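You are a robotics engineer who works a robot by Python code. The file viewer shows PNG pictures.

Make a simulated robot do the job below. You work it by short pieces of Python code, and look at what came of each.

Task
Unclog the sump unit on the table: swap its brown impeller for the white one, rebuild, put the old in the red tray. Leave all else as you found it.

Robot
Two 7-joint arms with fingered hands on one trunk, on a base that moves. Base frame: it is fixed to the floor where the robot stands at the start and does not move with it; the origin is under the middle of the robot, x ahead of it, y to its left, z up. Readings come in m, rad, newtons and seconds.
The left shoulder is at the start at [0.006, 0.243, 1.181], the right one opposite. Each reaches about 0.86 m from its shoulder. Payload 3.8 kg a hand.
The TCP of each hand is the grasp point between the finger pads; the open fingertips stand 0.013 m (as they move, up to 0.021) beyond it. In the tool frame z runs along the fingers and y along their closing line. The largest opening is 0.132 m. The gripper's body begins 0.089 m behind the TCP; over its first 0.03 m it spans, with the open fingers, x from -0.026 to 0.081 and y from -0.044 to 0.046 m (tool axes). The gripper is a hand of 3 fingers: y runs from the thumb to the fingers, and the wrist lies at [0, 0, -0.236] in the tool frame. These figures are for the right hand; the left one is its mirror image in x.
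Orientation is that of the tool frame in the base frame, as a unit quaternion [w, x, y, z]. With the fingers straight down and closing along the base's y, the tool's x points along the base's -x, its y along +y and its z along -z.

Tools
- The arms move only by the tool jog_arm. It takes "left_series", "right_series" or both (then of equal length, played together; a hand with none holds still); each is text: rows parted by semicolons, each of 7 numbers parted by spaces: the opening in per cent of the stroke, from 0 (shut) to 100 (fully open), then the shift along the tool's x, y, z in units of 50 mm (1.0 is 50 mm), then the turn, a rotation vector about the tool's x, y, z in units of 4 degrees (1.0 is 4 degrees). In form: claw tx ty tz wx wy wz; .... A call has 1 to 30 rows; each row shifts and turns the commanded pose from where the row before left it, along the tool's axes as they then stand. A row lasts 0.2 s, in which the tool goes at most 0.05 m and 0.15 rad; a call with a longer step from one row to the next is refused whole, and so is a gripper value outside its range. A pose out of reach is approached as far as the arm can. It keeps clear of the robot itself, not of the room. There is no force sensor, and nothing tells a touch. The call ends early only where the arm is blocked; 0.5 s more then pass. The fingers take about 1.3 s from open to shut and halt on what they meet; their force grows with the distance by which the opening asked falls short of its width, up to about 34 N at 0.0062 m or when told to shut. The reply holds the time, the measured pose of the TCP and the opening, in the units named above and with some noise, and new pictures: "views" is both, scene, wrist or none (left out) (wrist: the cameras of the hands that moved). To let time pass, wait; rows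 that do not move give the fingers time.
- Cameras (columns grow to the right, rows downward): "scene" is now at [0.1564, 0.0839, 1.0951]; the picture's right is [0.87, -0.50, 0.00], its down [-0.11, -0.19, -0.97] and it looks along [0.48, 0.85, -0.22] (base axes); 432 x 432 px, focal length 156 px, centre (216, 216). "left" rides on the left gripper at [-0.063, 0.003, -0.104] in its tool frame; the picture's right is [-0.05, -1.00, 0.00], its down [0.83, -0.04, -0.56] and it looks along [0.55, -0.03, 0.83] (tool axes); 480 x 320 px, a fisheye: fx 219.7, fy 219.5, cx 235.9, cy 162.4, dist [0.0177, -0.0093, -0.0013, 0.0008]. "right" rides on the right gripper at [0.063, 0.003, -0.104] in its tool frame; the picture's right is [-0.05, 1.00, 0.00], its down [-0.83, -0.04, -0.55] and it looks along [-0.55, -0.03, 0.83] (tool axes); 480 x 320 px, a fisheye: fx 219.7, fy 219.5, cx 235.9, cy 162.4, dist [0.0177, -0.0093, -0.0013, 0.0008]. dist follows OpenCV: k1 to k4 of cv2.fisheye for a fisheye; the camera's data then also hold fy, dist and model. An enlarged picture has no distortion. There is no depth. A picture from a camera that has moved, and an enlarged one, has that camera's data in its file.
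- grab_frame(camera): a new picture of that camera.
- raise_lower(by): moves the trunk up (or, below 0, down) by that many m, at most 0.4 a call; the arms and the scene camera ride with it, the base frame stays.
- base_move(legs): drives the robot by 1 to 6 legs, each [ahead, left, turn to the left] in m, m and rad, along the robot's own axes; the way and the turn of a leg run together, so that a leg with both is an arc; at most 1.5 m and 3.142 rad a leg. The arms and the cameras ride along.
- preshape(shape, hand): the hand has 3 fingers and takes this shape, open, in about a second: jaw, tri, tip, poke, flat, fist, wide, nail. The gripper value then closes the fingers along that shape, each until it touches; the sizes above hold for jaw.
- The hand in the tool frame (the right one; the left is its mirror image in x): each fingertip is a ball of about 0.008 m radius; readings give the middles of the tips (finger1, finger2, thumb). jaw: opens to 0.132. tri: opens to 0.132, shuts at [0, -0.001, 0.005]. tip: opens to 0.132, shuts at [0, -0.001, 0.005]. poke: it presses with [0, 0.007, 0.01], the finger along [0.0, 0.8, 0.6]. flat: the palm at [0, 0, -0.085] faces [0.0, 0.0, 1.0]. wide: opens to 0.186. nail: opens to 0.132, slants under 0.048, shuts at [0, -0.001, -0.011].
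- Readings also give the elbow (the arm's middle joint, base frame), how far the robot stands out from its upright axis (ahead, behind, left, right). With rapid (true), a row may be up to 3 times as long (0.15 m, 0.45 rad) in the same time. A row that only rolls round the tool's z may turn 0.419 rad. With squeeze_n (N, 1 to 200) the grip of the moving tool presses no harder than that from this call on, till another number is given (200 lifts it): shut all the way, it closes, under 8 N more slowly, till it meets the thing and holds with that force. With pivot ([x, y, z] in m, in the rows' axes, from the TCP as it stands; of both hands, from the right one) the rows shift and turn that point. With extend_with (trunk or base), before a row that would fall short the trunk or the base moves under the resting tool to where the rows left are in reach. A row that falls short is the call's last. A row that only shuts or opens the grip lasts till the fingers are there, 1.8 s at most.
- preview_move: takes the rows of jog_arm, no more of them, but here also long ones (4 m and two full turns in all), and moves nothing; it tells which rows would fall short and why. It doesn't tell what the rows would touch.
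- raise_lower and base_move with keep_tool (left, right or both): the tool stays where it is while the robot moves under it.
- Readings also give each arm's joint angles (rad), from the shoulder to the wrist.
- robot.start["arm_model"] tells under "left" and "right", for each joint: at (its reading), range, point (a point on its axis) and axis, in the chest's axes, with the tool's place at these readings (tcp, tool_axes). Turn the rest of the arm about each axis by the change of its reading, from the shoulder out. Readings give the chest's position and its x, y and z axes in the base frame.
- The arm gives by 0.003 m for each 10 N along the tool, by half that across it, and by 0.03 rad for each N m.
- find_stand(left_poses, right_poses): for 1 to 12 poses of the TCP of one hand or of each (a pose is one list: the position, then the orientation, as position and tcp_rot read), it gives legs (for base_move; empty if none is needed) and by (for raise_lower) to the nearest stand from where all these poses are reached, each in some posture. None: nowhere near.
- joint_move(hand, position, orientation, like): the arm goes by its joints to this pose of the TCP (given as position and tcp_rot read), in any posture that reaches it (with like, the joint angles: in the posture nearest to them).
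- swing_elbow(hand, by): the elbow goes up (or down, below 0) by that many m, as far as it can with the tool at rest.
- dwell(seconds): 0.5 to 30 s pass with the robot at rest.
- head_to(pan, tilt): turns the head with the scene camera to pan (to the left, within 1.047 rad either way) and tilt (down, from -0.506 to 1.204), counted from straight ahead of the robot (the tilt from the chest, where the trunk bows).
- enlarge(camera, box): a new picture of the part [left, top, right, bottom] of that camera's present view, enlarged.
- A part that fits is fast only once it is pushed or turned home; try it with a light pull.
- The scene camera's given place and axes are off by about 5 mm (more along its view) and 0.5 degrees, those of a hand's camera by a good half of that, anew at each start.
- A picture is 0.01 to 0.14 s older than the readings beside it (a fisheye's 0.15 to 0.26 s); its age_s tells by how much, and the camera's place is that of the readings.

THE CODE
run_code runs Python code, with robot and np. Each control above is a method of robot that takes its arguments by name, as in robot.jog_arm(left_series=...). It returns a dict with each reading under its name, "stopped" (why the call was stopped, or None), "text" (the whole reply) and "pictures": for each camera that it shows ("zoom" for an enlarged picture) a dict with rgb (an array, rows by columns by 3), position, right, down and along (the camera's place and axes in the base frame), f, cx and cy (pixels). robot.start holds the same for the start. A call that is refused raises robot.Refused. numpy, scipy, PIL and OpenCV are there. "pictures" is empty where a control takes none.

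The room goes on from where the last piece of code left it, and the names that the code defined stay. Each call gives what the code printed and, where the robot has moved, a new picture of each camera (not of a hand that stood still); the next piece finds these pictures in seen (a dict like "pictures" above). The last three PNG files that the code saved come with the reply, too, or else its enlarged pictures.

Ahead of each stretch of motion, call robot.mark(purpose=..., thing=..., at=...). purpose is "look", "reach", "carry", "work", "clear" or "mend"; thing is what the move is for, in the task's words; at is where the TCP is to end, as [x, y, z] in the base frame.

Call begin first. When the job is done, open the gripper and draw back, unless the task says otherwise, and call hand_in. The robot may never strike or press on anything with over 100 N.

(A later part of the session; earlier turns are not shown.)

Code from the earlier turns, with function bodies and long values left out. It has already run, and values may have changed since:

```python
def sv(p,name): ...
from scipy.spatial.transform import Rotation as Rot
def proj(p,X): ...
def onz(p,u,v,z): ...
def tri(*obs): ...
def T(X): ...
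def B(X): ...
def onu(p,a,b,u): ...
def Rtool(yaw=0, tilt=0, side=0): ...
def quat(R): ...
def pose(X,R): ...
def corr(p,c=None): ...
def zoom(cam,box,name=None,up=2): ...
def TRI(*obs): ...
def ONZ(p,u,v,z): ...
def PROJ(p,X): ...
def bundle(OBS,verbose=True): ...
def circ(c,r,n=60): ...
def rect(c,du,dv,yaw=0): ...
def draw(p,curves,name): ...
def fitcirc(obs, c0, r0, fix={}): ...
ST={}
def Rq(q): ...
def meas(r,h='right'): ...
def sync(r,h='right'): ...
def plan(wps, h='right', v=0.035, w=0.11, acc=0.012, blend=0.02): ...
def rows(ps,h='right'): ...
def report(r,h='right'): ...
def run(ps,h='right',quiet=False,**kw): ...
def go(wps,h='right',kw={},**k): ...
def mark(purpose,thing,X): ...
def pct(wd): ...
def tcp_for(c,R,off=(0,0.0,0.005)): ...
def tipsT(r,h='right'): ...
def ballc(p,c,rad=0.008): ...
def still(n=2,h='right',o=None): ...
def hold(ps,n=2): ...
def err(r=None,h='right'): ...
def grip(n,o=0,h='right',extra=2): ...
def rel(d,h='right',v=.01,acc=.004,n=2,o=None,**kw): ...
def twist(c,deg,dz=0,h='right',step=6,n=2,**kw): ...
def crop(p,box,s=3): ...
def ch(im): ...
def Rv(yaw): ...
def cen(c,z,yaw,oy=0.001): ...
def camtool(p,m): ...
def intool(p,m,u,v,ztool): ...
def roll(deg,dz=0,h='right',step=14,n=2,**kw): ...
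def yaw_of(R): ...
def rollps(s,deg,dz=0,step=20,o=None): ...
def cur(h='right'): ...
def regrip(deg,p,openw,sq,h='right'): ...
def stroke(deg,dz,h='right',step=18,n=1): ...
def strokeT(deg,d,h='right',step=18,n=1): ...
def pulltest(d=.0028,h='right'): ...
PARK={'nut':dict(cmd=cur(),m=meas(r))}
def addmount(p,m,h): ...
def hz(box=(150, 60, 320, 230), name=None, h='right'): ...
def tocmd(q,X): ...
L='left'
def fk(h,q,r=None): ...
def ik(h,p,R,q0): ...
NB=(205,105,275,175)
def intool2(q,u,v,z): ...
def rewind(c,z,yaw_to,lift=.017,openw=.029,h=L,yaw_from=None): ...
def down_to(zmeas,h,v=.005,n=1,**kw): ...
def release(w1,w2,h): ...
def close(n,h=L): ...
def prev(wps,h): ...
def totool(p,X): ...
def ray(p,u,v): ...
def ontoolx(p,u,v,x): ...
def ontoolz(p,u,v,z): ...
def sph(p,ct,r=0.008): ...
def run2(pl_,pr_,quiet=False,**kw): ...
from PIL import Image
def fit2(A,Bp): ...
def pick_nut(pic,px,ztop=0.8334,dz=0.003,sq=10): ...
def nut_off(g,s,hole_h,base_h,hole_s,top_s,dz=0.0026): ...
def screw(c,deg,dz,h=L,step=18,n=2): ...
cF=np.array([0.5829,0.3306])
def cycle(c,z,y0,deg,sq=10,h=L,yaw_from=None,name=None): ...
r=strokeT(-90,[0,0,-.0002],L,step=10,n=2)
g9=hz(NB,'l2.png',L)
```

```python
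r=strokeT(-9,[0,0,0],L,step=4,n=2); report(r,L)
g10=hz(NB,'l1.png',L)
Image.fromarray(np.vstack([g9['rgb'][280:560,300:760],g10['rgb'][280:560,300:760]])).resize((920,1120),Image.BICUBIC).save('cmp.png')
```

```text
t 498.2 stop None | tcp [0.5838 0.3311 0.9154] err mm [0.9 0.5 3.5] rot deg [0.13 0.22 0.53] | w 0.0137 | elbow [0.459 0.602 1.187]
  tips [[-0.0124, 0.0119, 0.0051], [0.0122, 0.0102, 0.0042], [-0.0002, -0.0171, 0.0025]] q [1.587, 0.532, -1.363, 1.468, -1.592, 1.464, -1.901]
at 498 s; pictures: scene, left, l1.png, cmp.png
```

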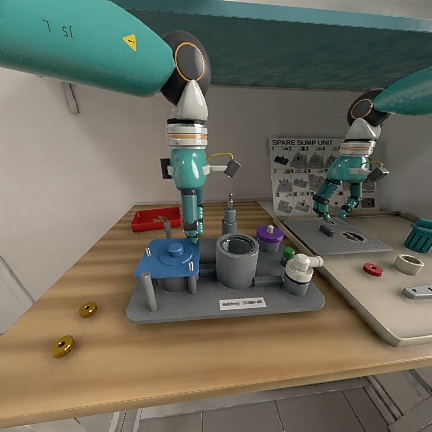

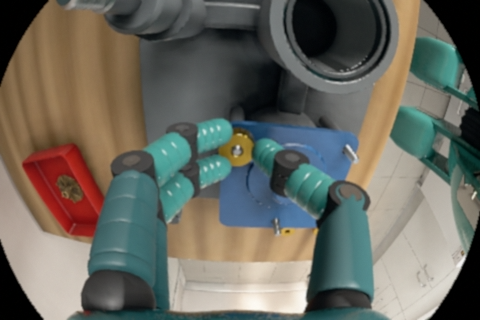

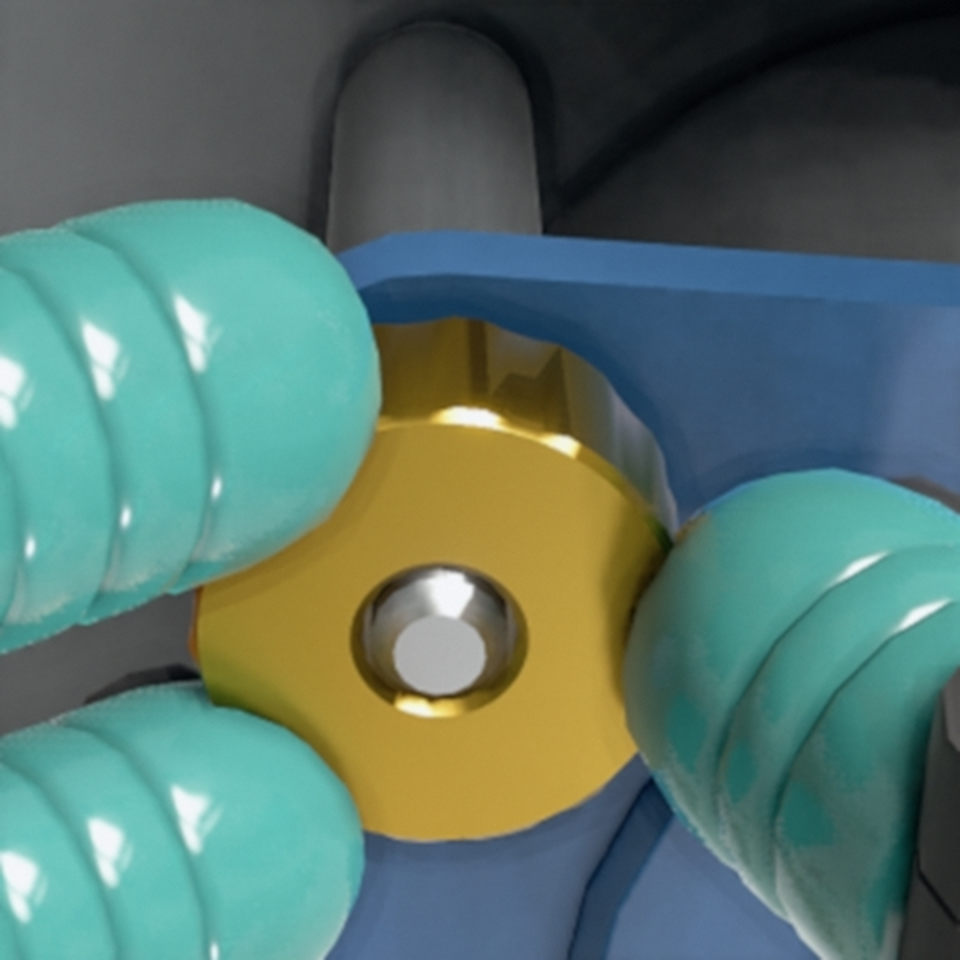

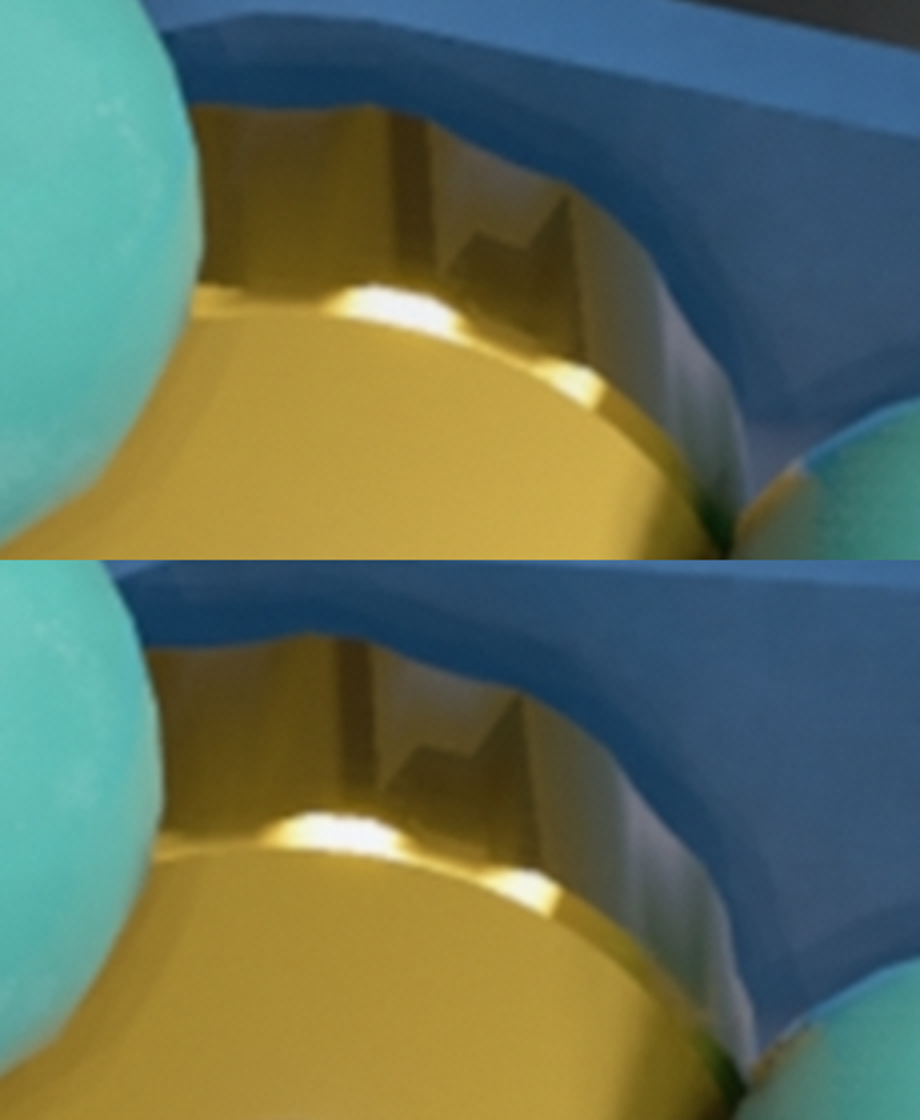

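```python
r=strokeT(-20,[0,0,-.0006],L,step=5,n=2); report(r,L)
g11=hz(NB,'l1.png',L)
def knurl(g,X):
    pass
Image.fromarray(np.vstack([g10['rgb'][280:560,300:760],g11['rgb'][280:560,300:760]])).resize((920,1120),Image.BICUBIC).save('cmp.png')
```

```text
t 499.8 stop None | tcp [0.5841 0.3325 0.9149] err mm [1.2 1.9 3.6] rot deg [0.21 0.09 0.67] | w 0.014 | elbow [0.459 0.602 1.187]
  tips [[-0.0122, 0.0123, 0.0047], [0.0122, 0.0084, 0.004], [-0.0002, -0.0171, 0.0025]] q [1.588, 0.534, -1.365, 1.47, -1.592, 1.464, -2.246]
at 500 s; pictures: scene, left, l1.png, cmp.png
```

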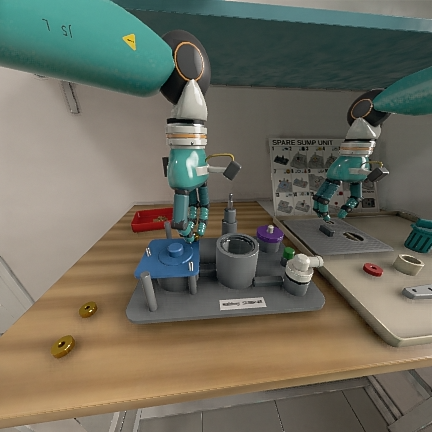

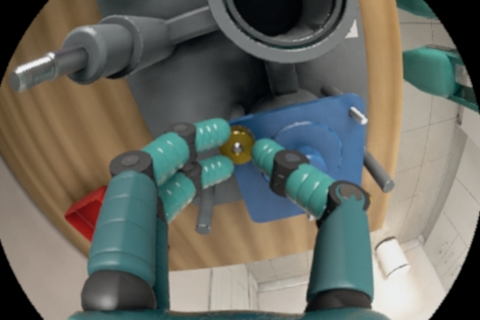

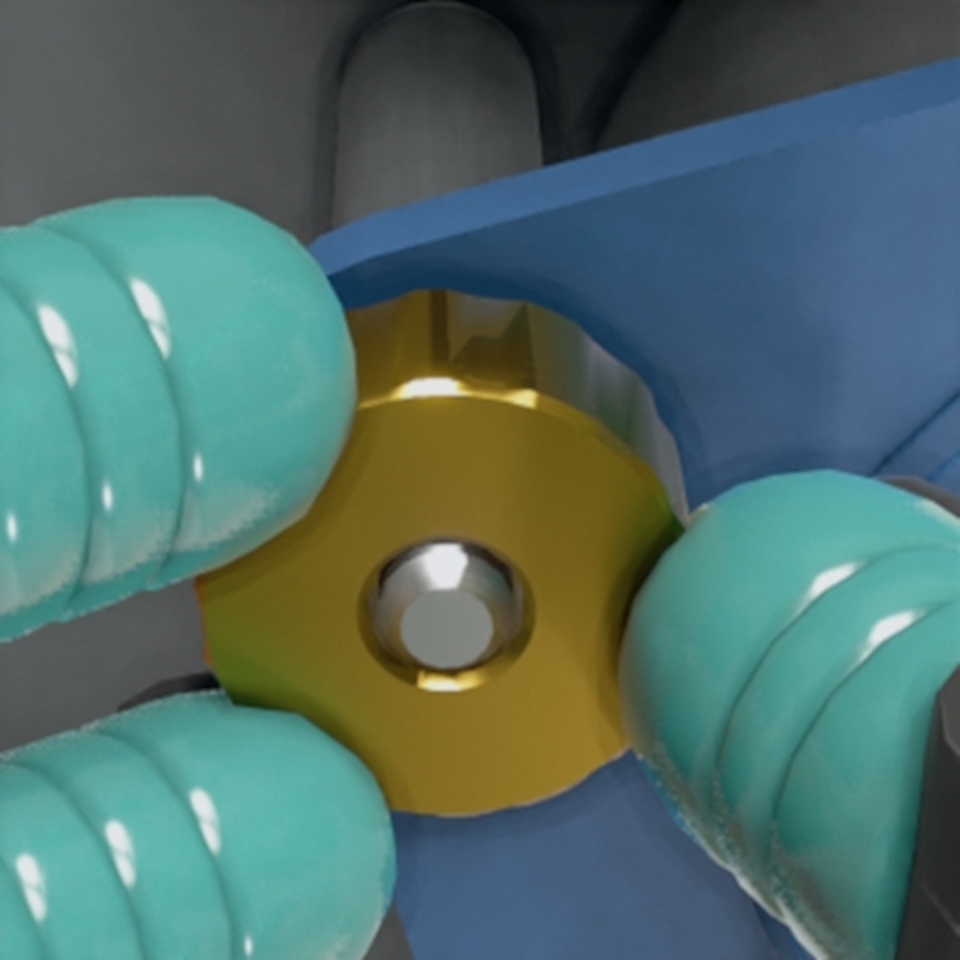

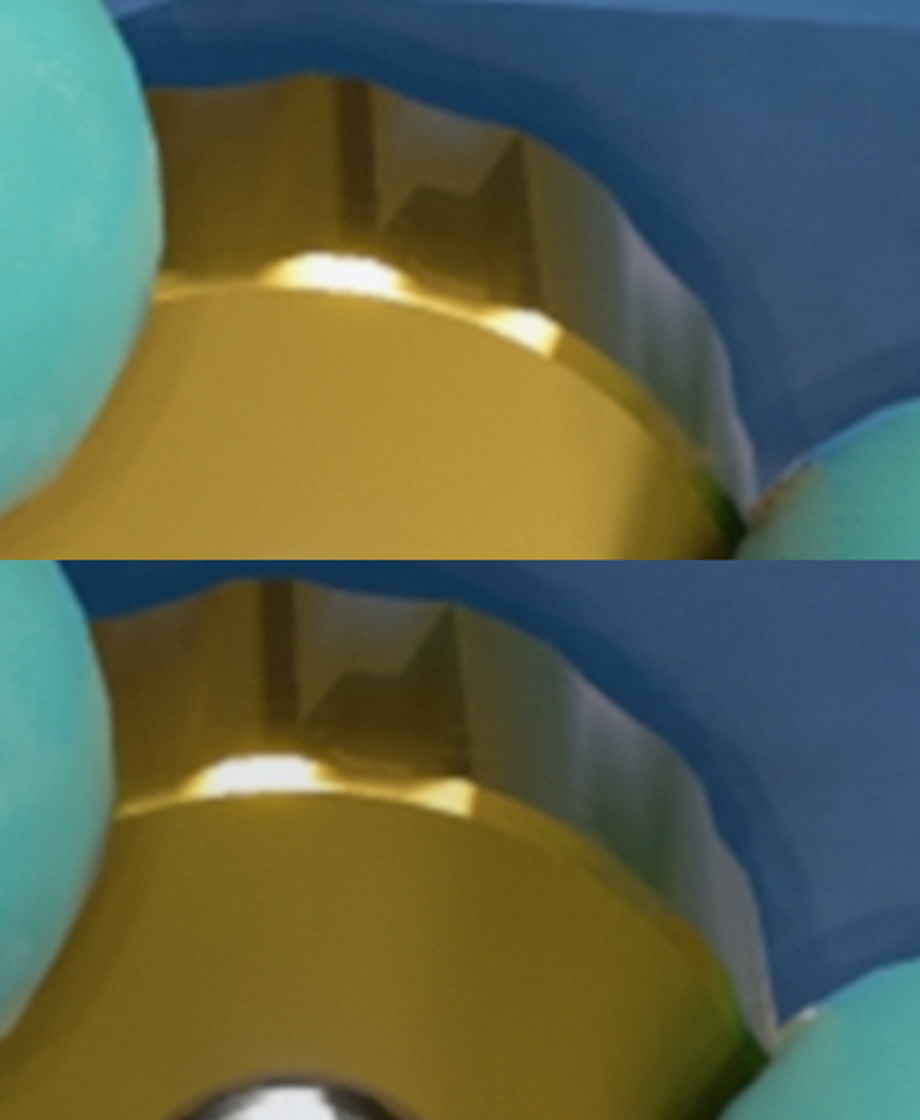

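```python
r=strokeT(-20,[0,0,-.0006],L,step=5,n=2); report(r,L)
g12=hz(NB,'l1.png',L)
Image.fromarray(np.vstack([g11['rgb'][240:520,300:760],g12['rgb'][240:520,300:760]])).resize((920,1120),Image.BICUBIC).save('cmp.png')
```

```text
t 501.5 stop None | tcp [0.5853 0.3328 0.9159] err mm [2.4 2.2 5.2] rot deg [0.   0.   1.01] | w 0.0134 | elbow [0.46  0.603 1.185]
  tips [[-0.0122, 0.0123, 0.0047], [0.0122, 0.0077, 0.0046], [-0.0002, -0.0171, 0.0025]] q [1.588, 0.536, -1.365, 1.47, -1.592, 1.459, -2.592]
at 502 s; pictures: scene, left, l1.png, cmp.png
```

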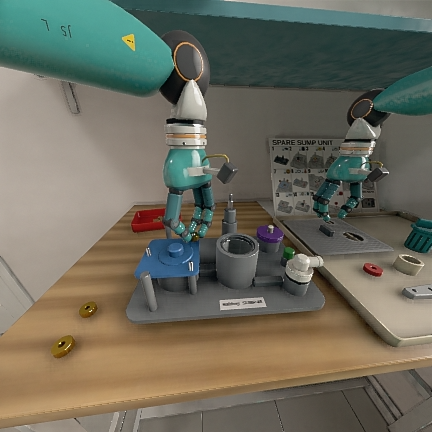

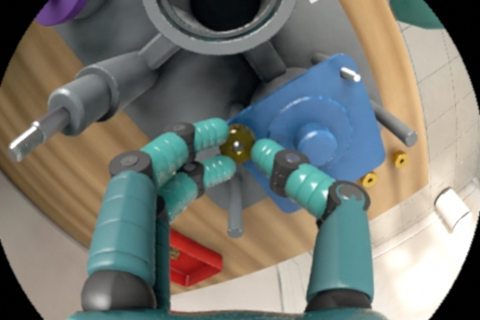

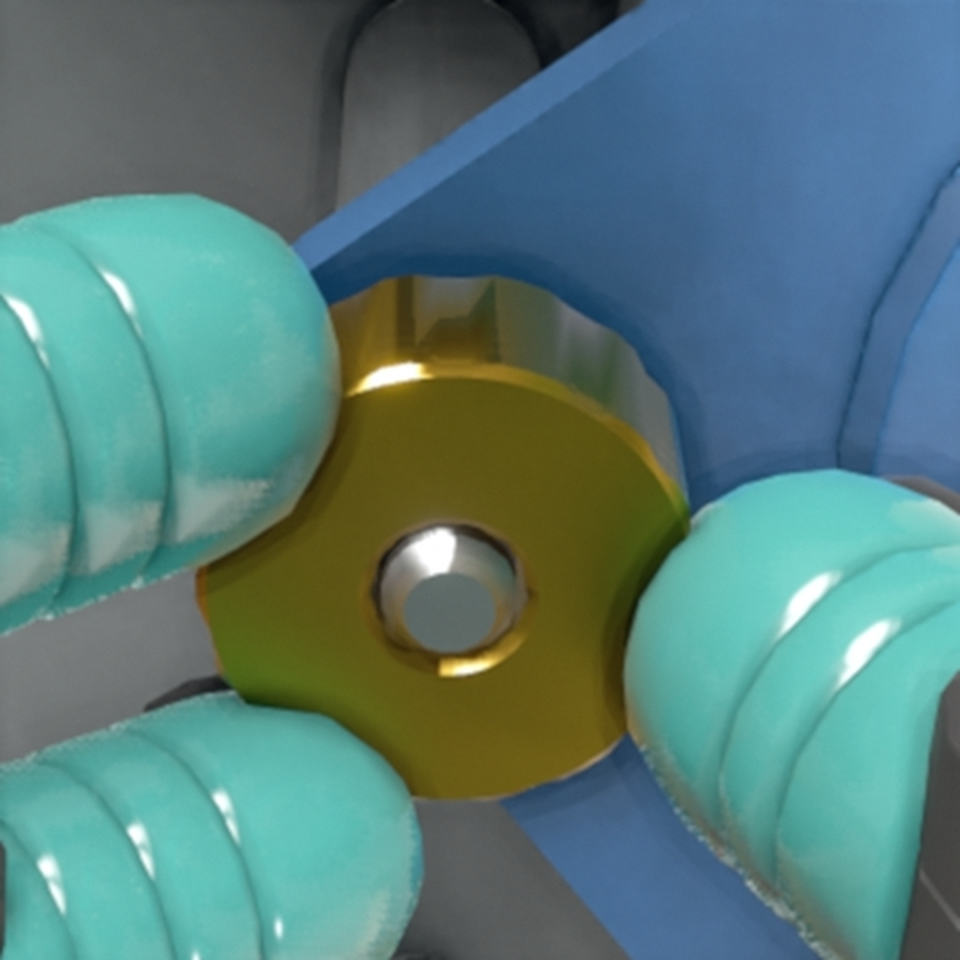

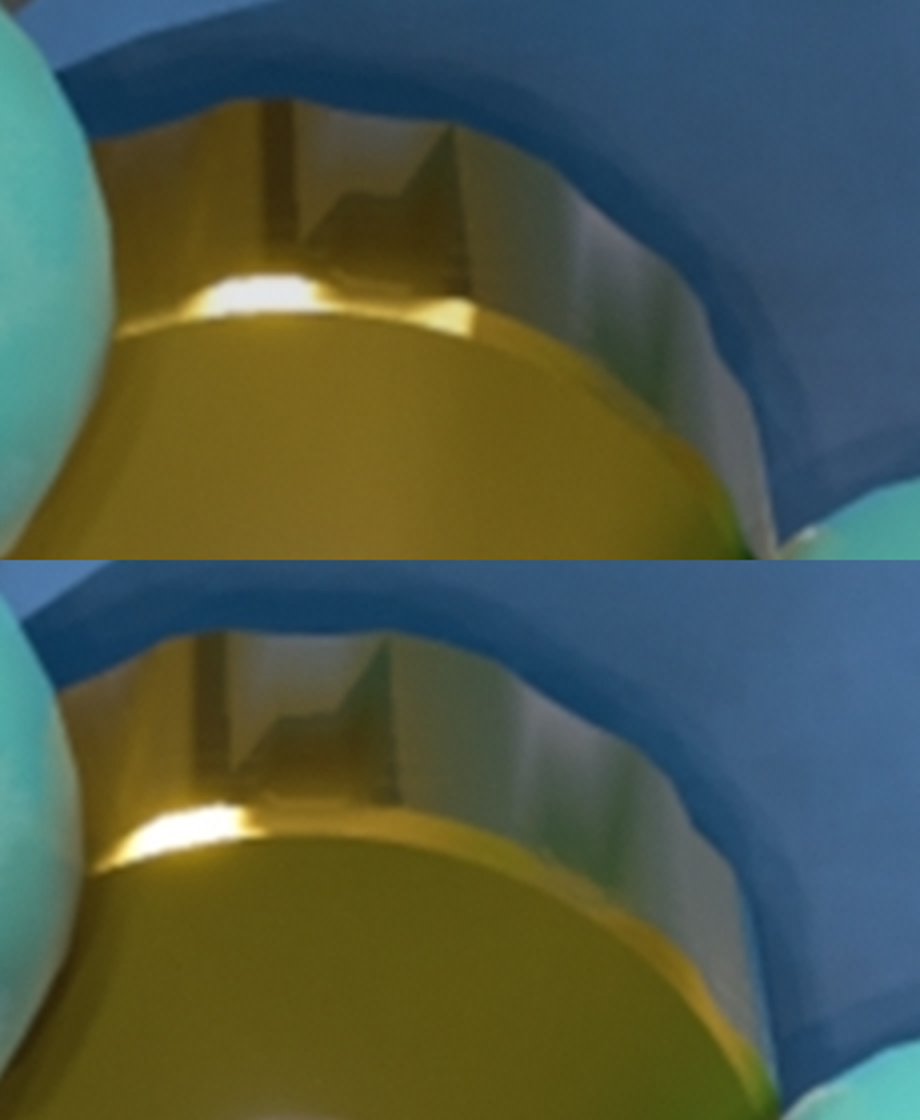

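```python
def plan_yaw(pts,y0,y1,o0,o1,h,v=.035,acc=.012,blend=.02,f0=0.12,f1=0.85,nmin=0):
    # path through pts with the yaw going y0->y1 (any amount) between fractions f0 and f1 of the rows
    while True:
        ps=plan([(p,None,None) for p in pts],h,v=v,acc=acc,blend=blend); n=len(ps)
        if n>=nmin and abs(y1-y0)/max(1,n*(f1-f0))*1.25<=24.5: break
        v*=0.93
    out=[]
    for i,(p,R,o) in enumerate(ps):
        f=np.clip(((i+1)/n-f0)/(f1-f0),0,1); g=0.55*f+0.45*(1-np.cos(np.pi*f))/2
        out.append((p,Rv(y0+(y1-y0)*g),o0+(o1-o0)*g))
    return out
y0=yaw_of(ST[L]['R']); print(y0)
pL=PARK['L']['cmd'][0]
mark('reach','brass nut',[pL[0],pL[1],0.836])
s=cur(L); run([(s[0]+[0,0,.001],s[1],pct(.022))],L,quiet=True)
ps=plan_yaw([np.r_[s[0][:2],0.94],(0.51,0.49,0.94),(pL[0],pL[1],0.90),(pL[0],pL[1],0.856)],y0,163,pct(.023),pct(.033),L,f0=0.16,f1=0.88)
print(len(ps))
r=run(hold(ps,2),L,rapid=True)
n1=hz((150,50,330,230),'l1.png',L)
s9=zoom('scene',[130,205,230,305],'s1.png')
```

```text
-131.0
21
t 506.9 stop None | tcp [0.5059 0.4985 0.8593] err mm [ 0.9 -1.5  3.3] rot deg [0.04 0.11 0.5 ] | w 0.0313 | elbow [0.394 0.766 1.178]
  tips [[-0.0122, 0.0237, 0.0062], [0.0116, 0.024, 0.0069], [0.0006, -0.0261, 0.004]] q [1.37, 1.047, -1.435, 2.018, -1.726, 1.309, 2.552]
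at 507 s; pictures: scene, left, l1.png, s1.png
```

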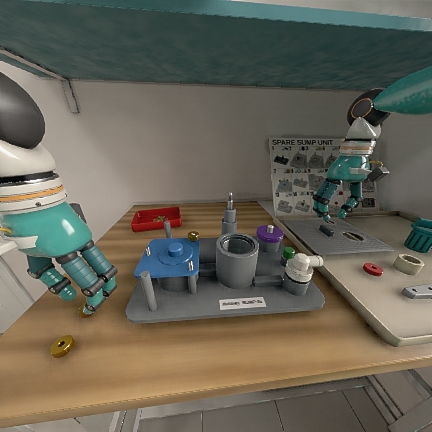

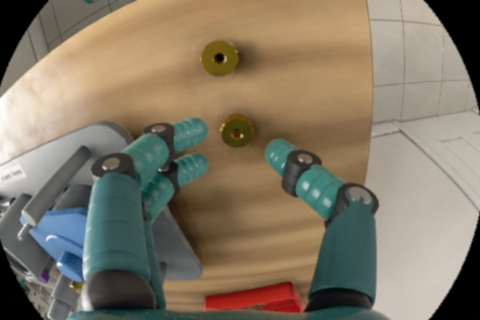

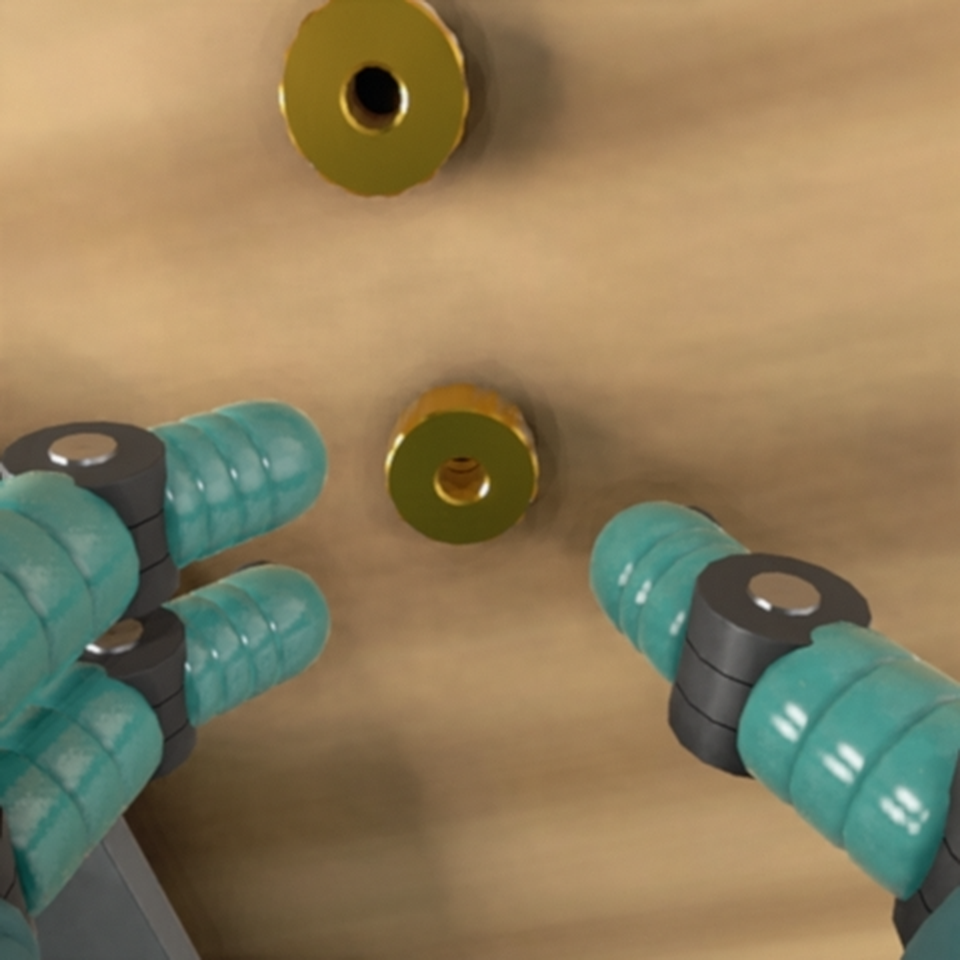

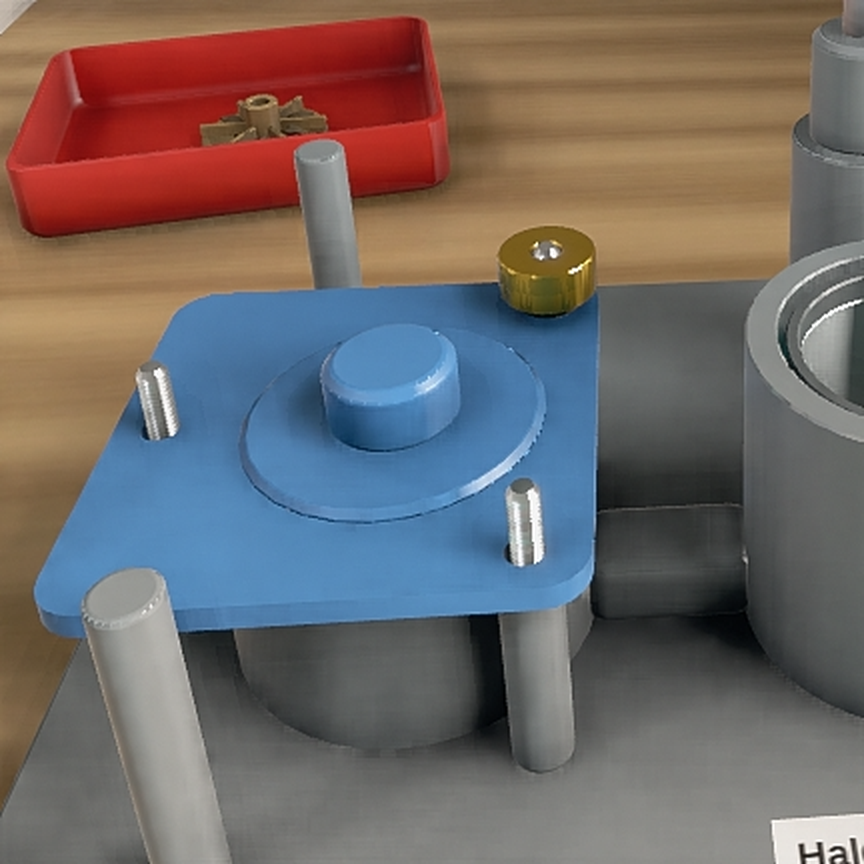

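```python
def pick_nut(pic,px,ztop=0.8334,dz=0.0026,sq=10):
    X=ONZ(pic,*px,ztop); c=tocmd(pic,X); print('nut',X,'in tool',totool(pic,X).round(4))
    R_=ST[L]['R']; p=c-T(R_@np.array([0,0.0005,0])); p[2]=c[2]+dz
    r=run(hold(plan([(p,None,None)],L,v=.01,acc=.004),1),L,quiet=True)
    r=run([(ST[L]['p'],ST[L]['R'],0)]*4,L,squeeze_n=sq)
    return r
r=pick_nut(n1,(462,480))
g1=hz(NB,'l1.png',L)
tL=np.array([0.5468,0.4072])
mark('carry','brass nut',[tL[0],tL[1],0.916])
s=cur(L); ez=err(h=L)[2]
wps=[(np.r_[s[0][:2],0.94-ez],None,None),((tL[0]-.008,tL[1]+.02,0.945-ez),None,None),((tL[0],tL[1],0.943-ez),None,None),((tL[0],tL[1],0.932-ez),None,None)]
r=run(hold(plan(wps,L,v=.04,acc=.012,blend=.025),3),L)
g2=hz((150,50,330,230),'l2.png',L)
SBL=[123,226,173,276]
s10=zoom('scene',SBL,'s1.png')
```

```text
nut [0.5054 0.4989 0.8334] in tool [-0.0005 -0.0002  0.0259]
t 510.0 stop None | tcp [0.5034 0.4995 0.8376] err mm [-1.3 -1.4  4.9] rot deg [0.04 0.11 0.38] | w 0.0126 | elbow [0.392 0.764 1.164]
  tips [[-0.0117, 0.0143, 0.0068], [0.0112, 0.0148, 0.0053], [-0.0004, -0.0142, 0.004]] q [1.33, 1.025, -1.454, 1.995, -1.775, 1.281, 2.552]
t 512.5 stop None | tcp [0.5469 0.406  0.9302] err mm [ 0.1 -1.2  3.1] rot deg [0.   0.   0.38] | w 0.0122 | elbow [0.441 0.685 1.203]
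  tips [[-0.0117, 0.0143, 0.0068], [0.0112, 0.0148, 0.0053], [-0.0004, -0.0142, 0.004]] q [1.566, 0.805, -1.363, 1.798, -1.567, 1.449, 2.588]
at 513 s; pictures: scene, left, l1.png, l2.png, s1.png
```

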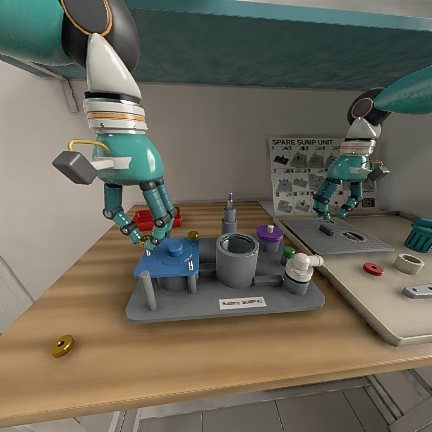

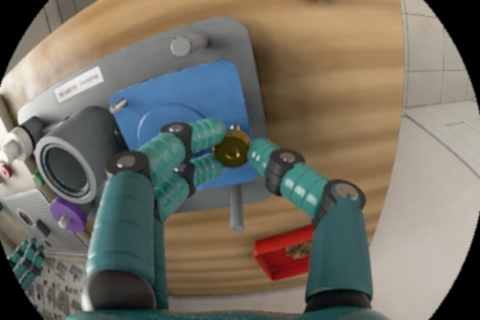

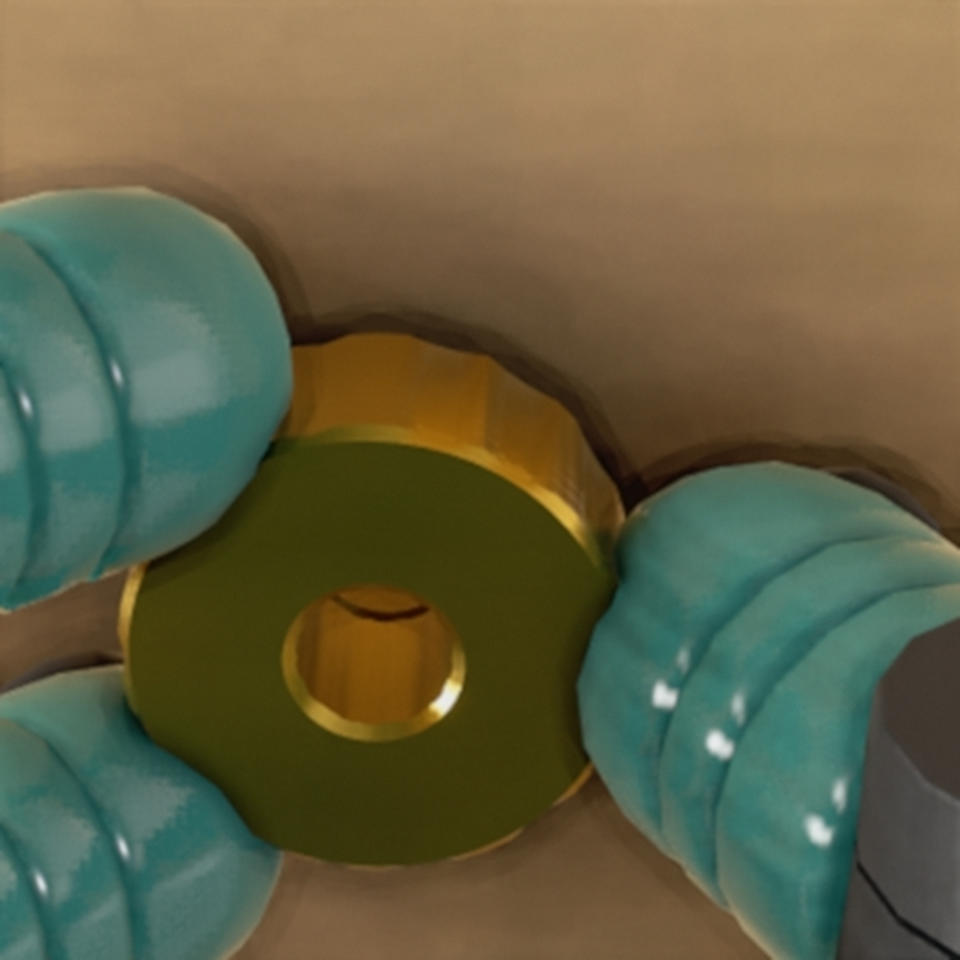

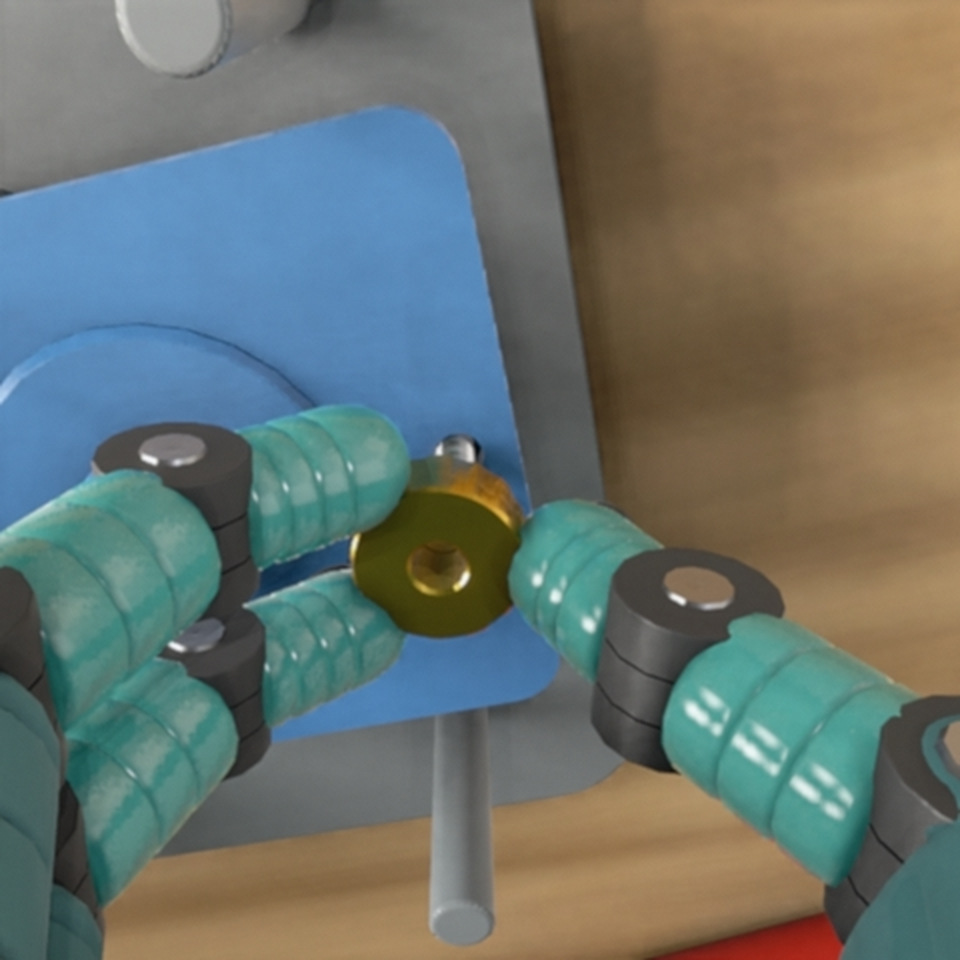

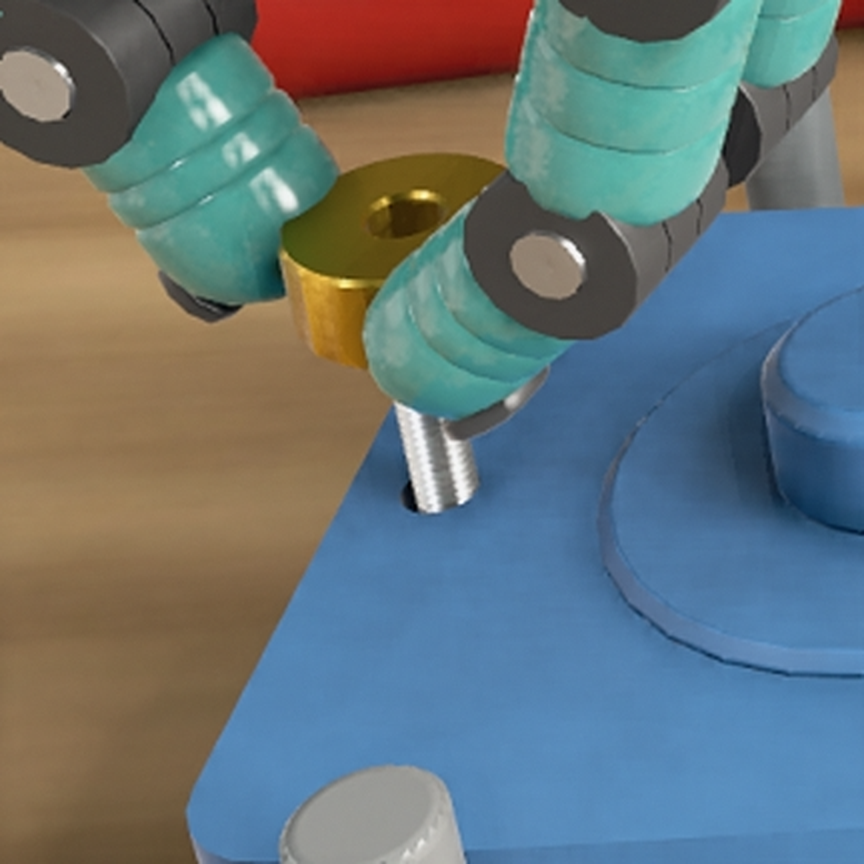

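```python
for dz in (0.0026,0.0036):
    zt=g2['m'][0][2]-dz
    a=ONZ(g2,439,569,zt); b=ONZ(g2,456,455,.8973); print('hand',a,b,((b-a)*1000).round(1)[:2])
    a2=ONZ(s10,408,214,zt); b2=ONZ(s10,447,492,.8973); b3=ONZ(s9,152,367,.912); b4=ONZ(s9,160,431,.8973); print('scene',a2,b2,b3,b4,((b2+b3-b4-a2)*1000).round(1)[:2])
print(TRI((g2,439,569),(s10,408,214)),TRI((g2,456,455),(s10,447,492)))
draw(s10,[circ([*b3[:2],z],.003) for z in (.8973,.912)]+[circ([*b3[:2],zt],.004),circ([*b3[:2],zt],.011)],'s2.png')
```

```text
hand [0.5469 0.4033 0.9276] [0.5456 0.4057 0.8973] [-1.3  2.4]
scene [0.548  0.4049 0.9276] [0.5446 0.4056 0.8973] [0.5452 0.4055 0.912 ] [0.5443 0.4063 0.8973] [-2.5 -0.1]
hand [0.5475 0.4031 0.9266] [0.5456 0.4057 0.8973] [-1.9  2.6]
scene [0.5496 0.4055 0.9266] [0.5446 0.4056 0.8973] [0.5452 0.4055 0.912 ] [0.5443 0.4063 0.8973] [-4.1 -0.7]
(array([0.5457, 0.4038, 0.9293]), [0.0003, 0.0003]) (array([0.5457, 0.4058, 0.8966]), [0.0002, 0.0002])
at 513 s; pictures: s2.png
```

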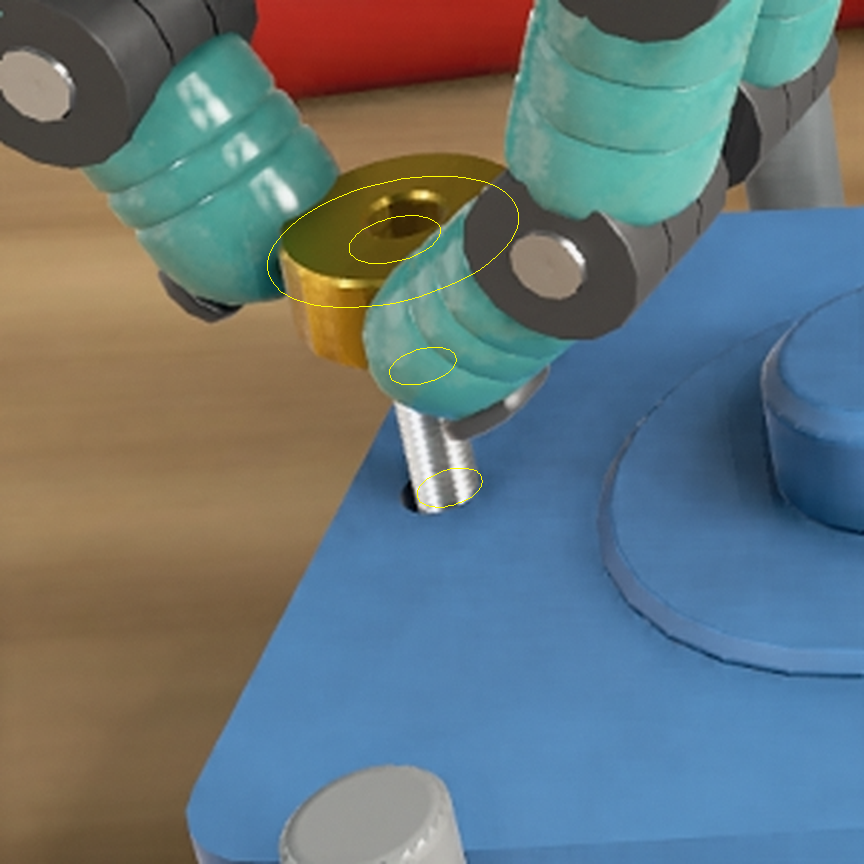

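```python
p=ST[L]['p']+[-0.0002,0.0019,-0.002]
r=run(hold(plan([(p,None,None)],L,v=.003,acc=.002),3),L)
g3=hz((150,50,330,230),'l2.png',L)
s11=zoom('scene',SBL,'s1.png')
```

```text
t 513.7 stop None | tcp [0.5458 0.4095 0.9291] err mm [-0.8  0.4  4. ] rot deg [0.04 0.11 0.38] | w 0.0123 | elbow [0.443 0.686 1.2  ]
  tips [[-0.0122, 0.0137, 0.005], [0.0112, 0.0148, 0.0053], [-0.0004, -0.0142, 0.004]] q [1.559, 0.81, -1.367, 1.801, -1.573, 1.443, 2.587]
at 514 s; pictures: scene, left, l2.png, s1.png
```

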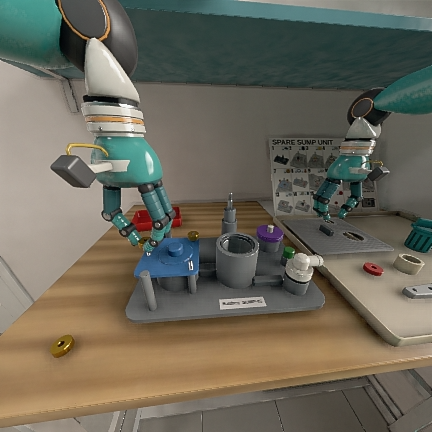

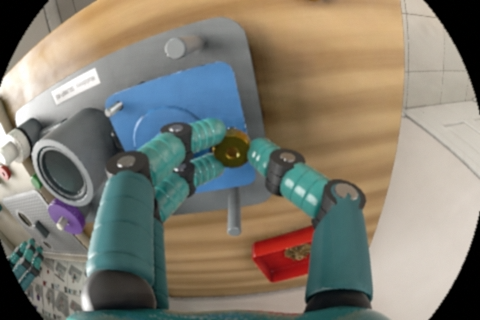

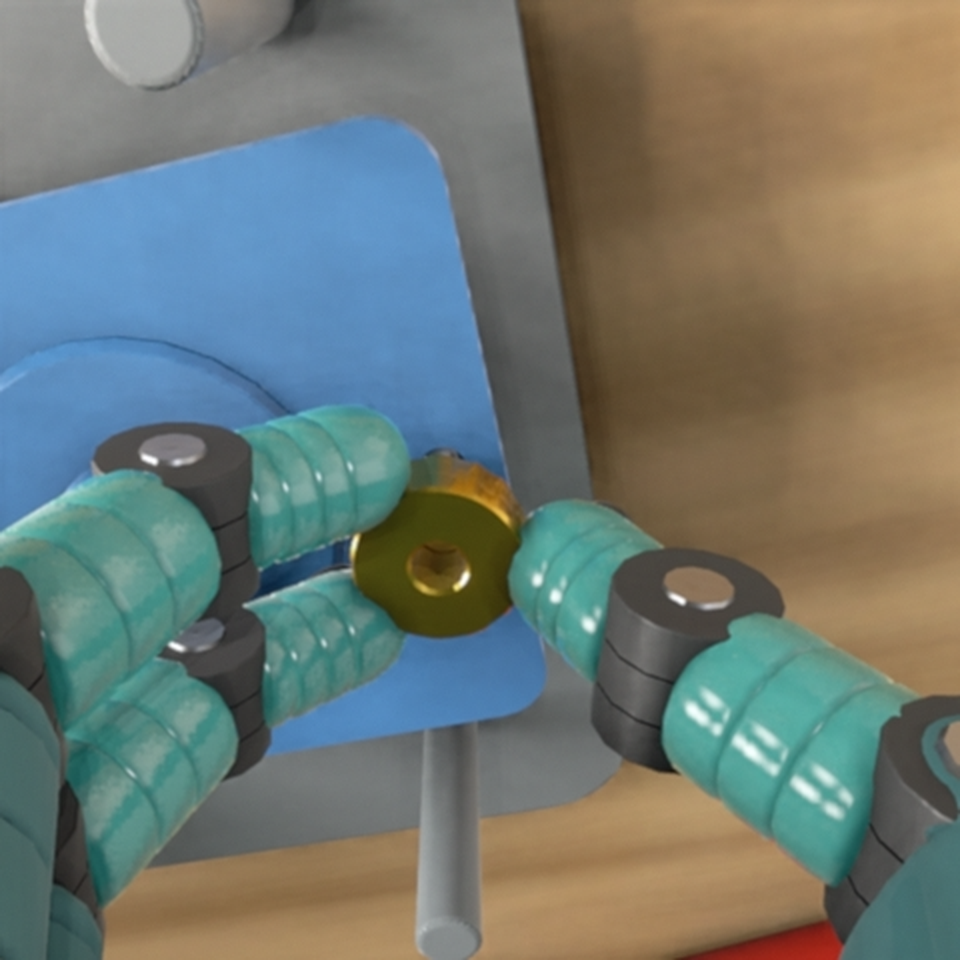

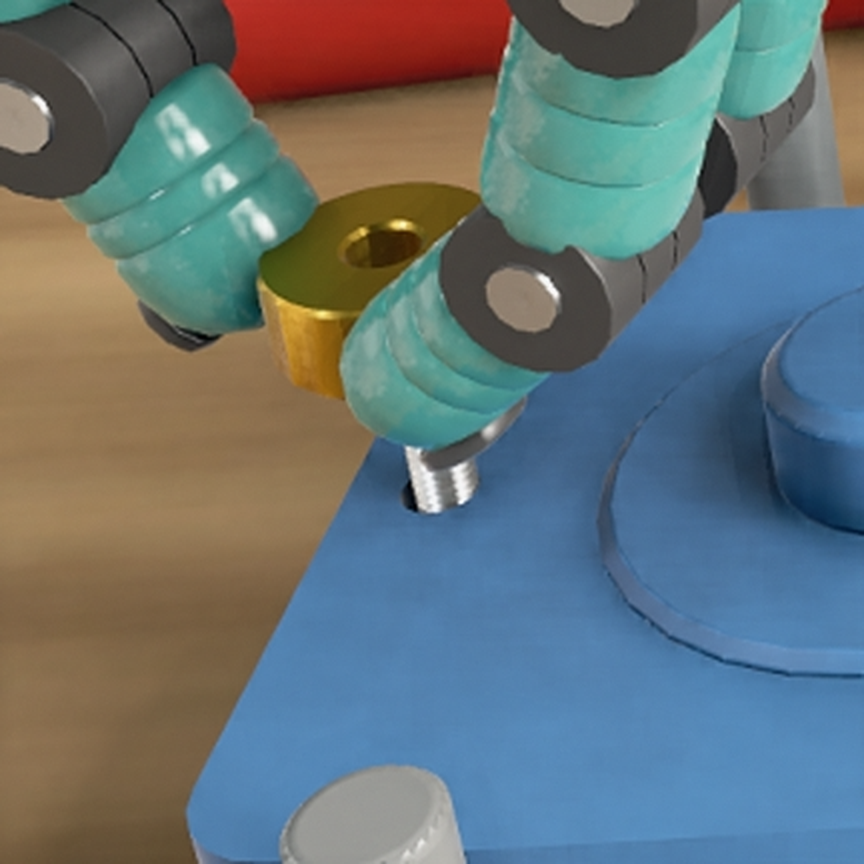

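```python
a=TRI((g3,439,569),(s11,381,243)); b=TRI((g3,442,469),(s11,447,492)); print(a,b,(b[0]-a[0])*1000)
z=a[0][2]-(b[0][2]-0.8973)
print('hand',(ONZ(g3,442,469,.8973)-ONZ(g3,439,569,z))*1000,'scene',(ONZ(s11,447,492,.8973)-ONZ(s11,381,243,z))*1000)
```

```text
(array([0.5458, 0.4068, 0.9261]), [0.0002, 0.0002]) (array([0.5464, 0.4065, 0.8958]), [0.0001, 0.0001]) [  0.5968  -0.3792 -30.3   ]
hand [  0.5002  -0.1537 -30.3   ] scene [  1.3671  -0.3924 -30.3   ]
at 514 s; pictures: none, as the robot has not moved
```

```python
p=ST[L]['p']+[0.0005,-0.0007,0]; R_=ST[L]['R']
ps=[(p+[0,0,-.0003],R_,0),(p+[0,0,-.001],R_,0),(p+[0,0,-.0025],R_,0),(p+[0,0,-.004],R_,0),(p+[0,0,-.005],R_,0)]
r=run(hold(ps,2),L)
g3=hz(NB,'l1.png',L)
s11=zoom('scene',SBL,'s1.png')
```

```text
t 515.2 stop None | tcp [0.5472 0.4081 0.923 ] err mm [ 0.1 -0.3  2.9] rot deg [0.04 0.11 0.38] | w 0.0124 | elbow [0.441 0.684 1.201]
  tips [[-0.0122, 0.0137, 0.005], [0.0112, 0.0148, 0.0053], [-0.0004, -0.0142, 0.004]] q [1.553, 0.801, -1.37, 1.794, -1.58, 1.438, 2.585]
at 515 s; pictures: scene, left, l1.png, s1.png
```

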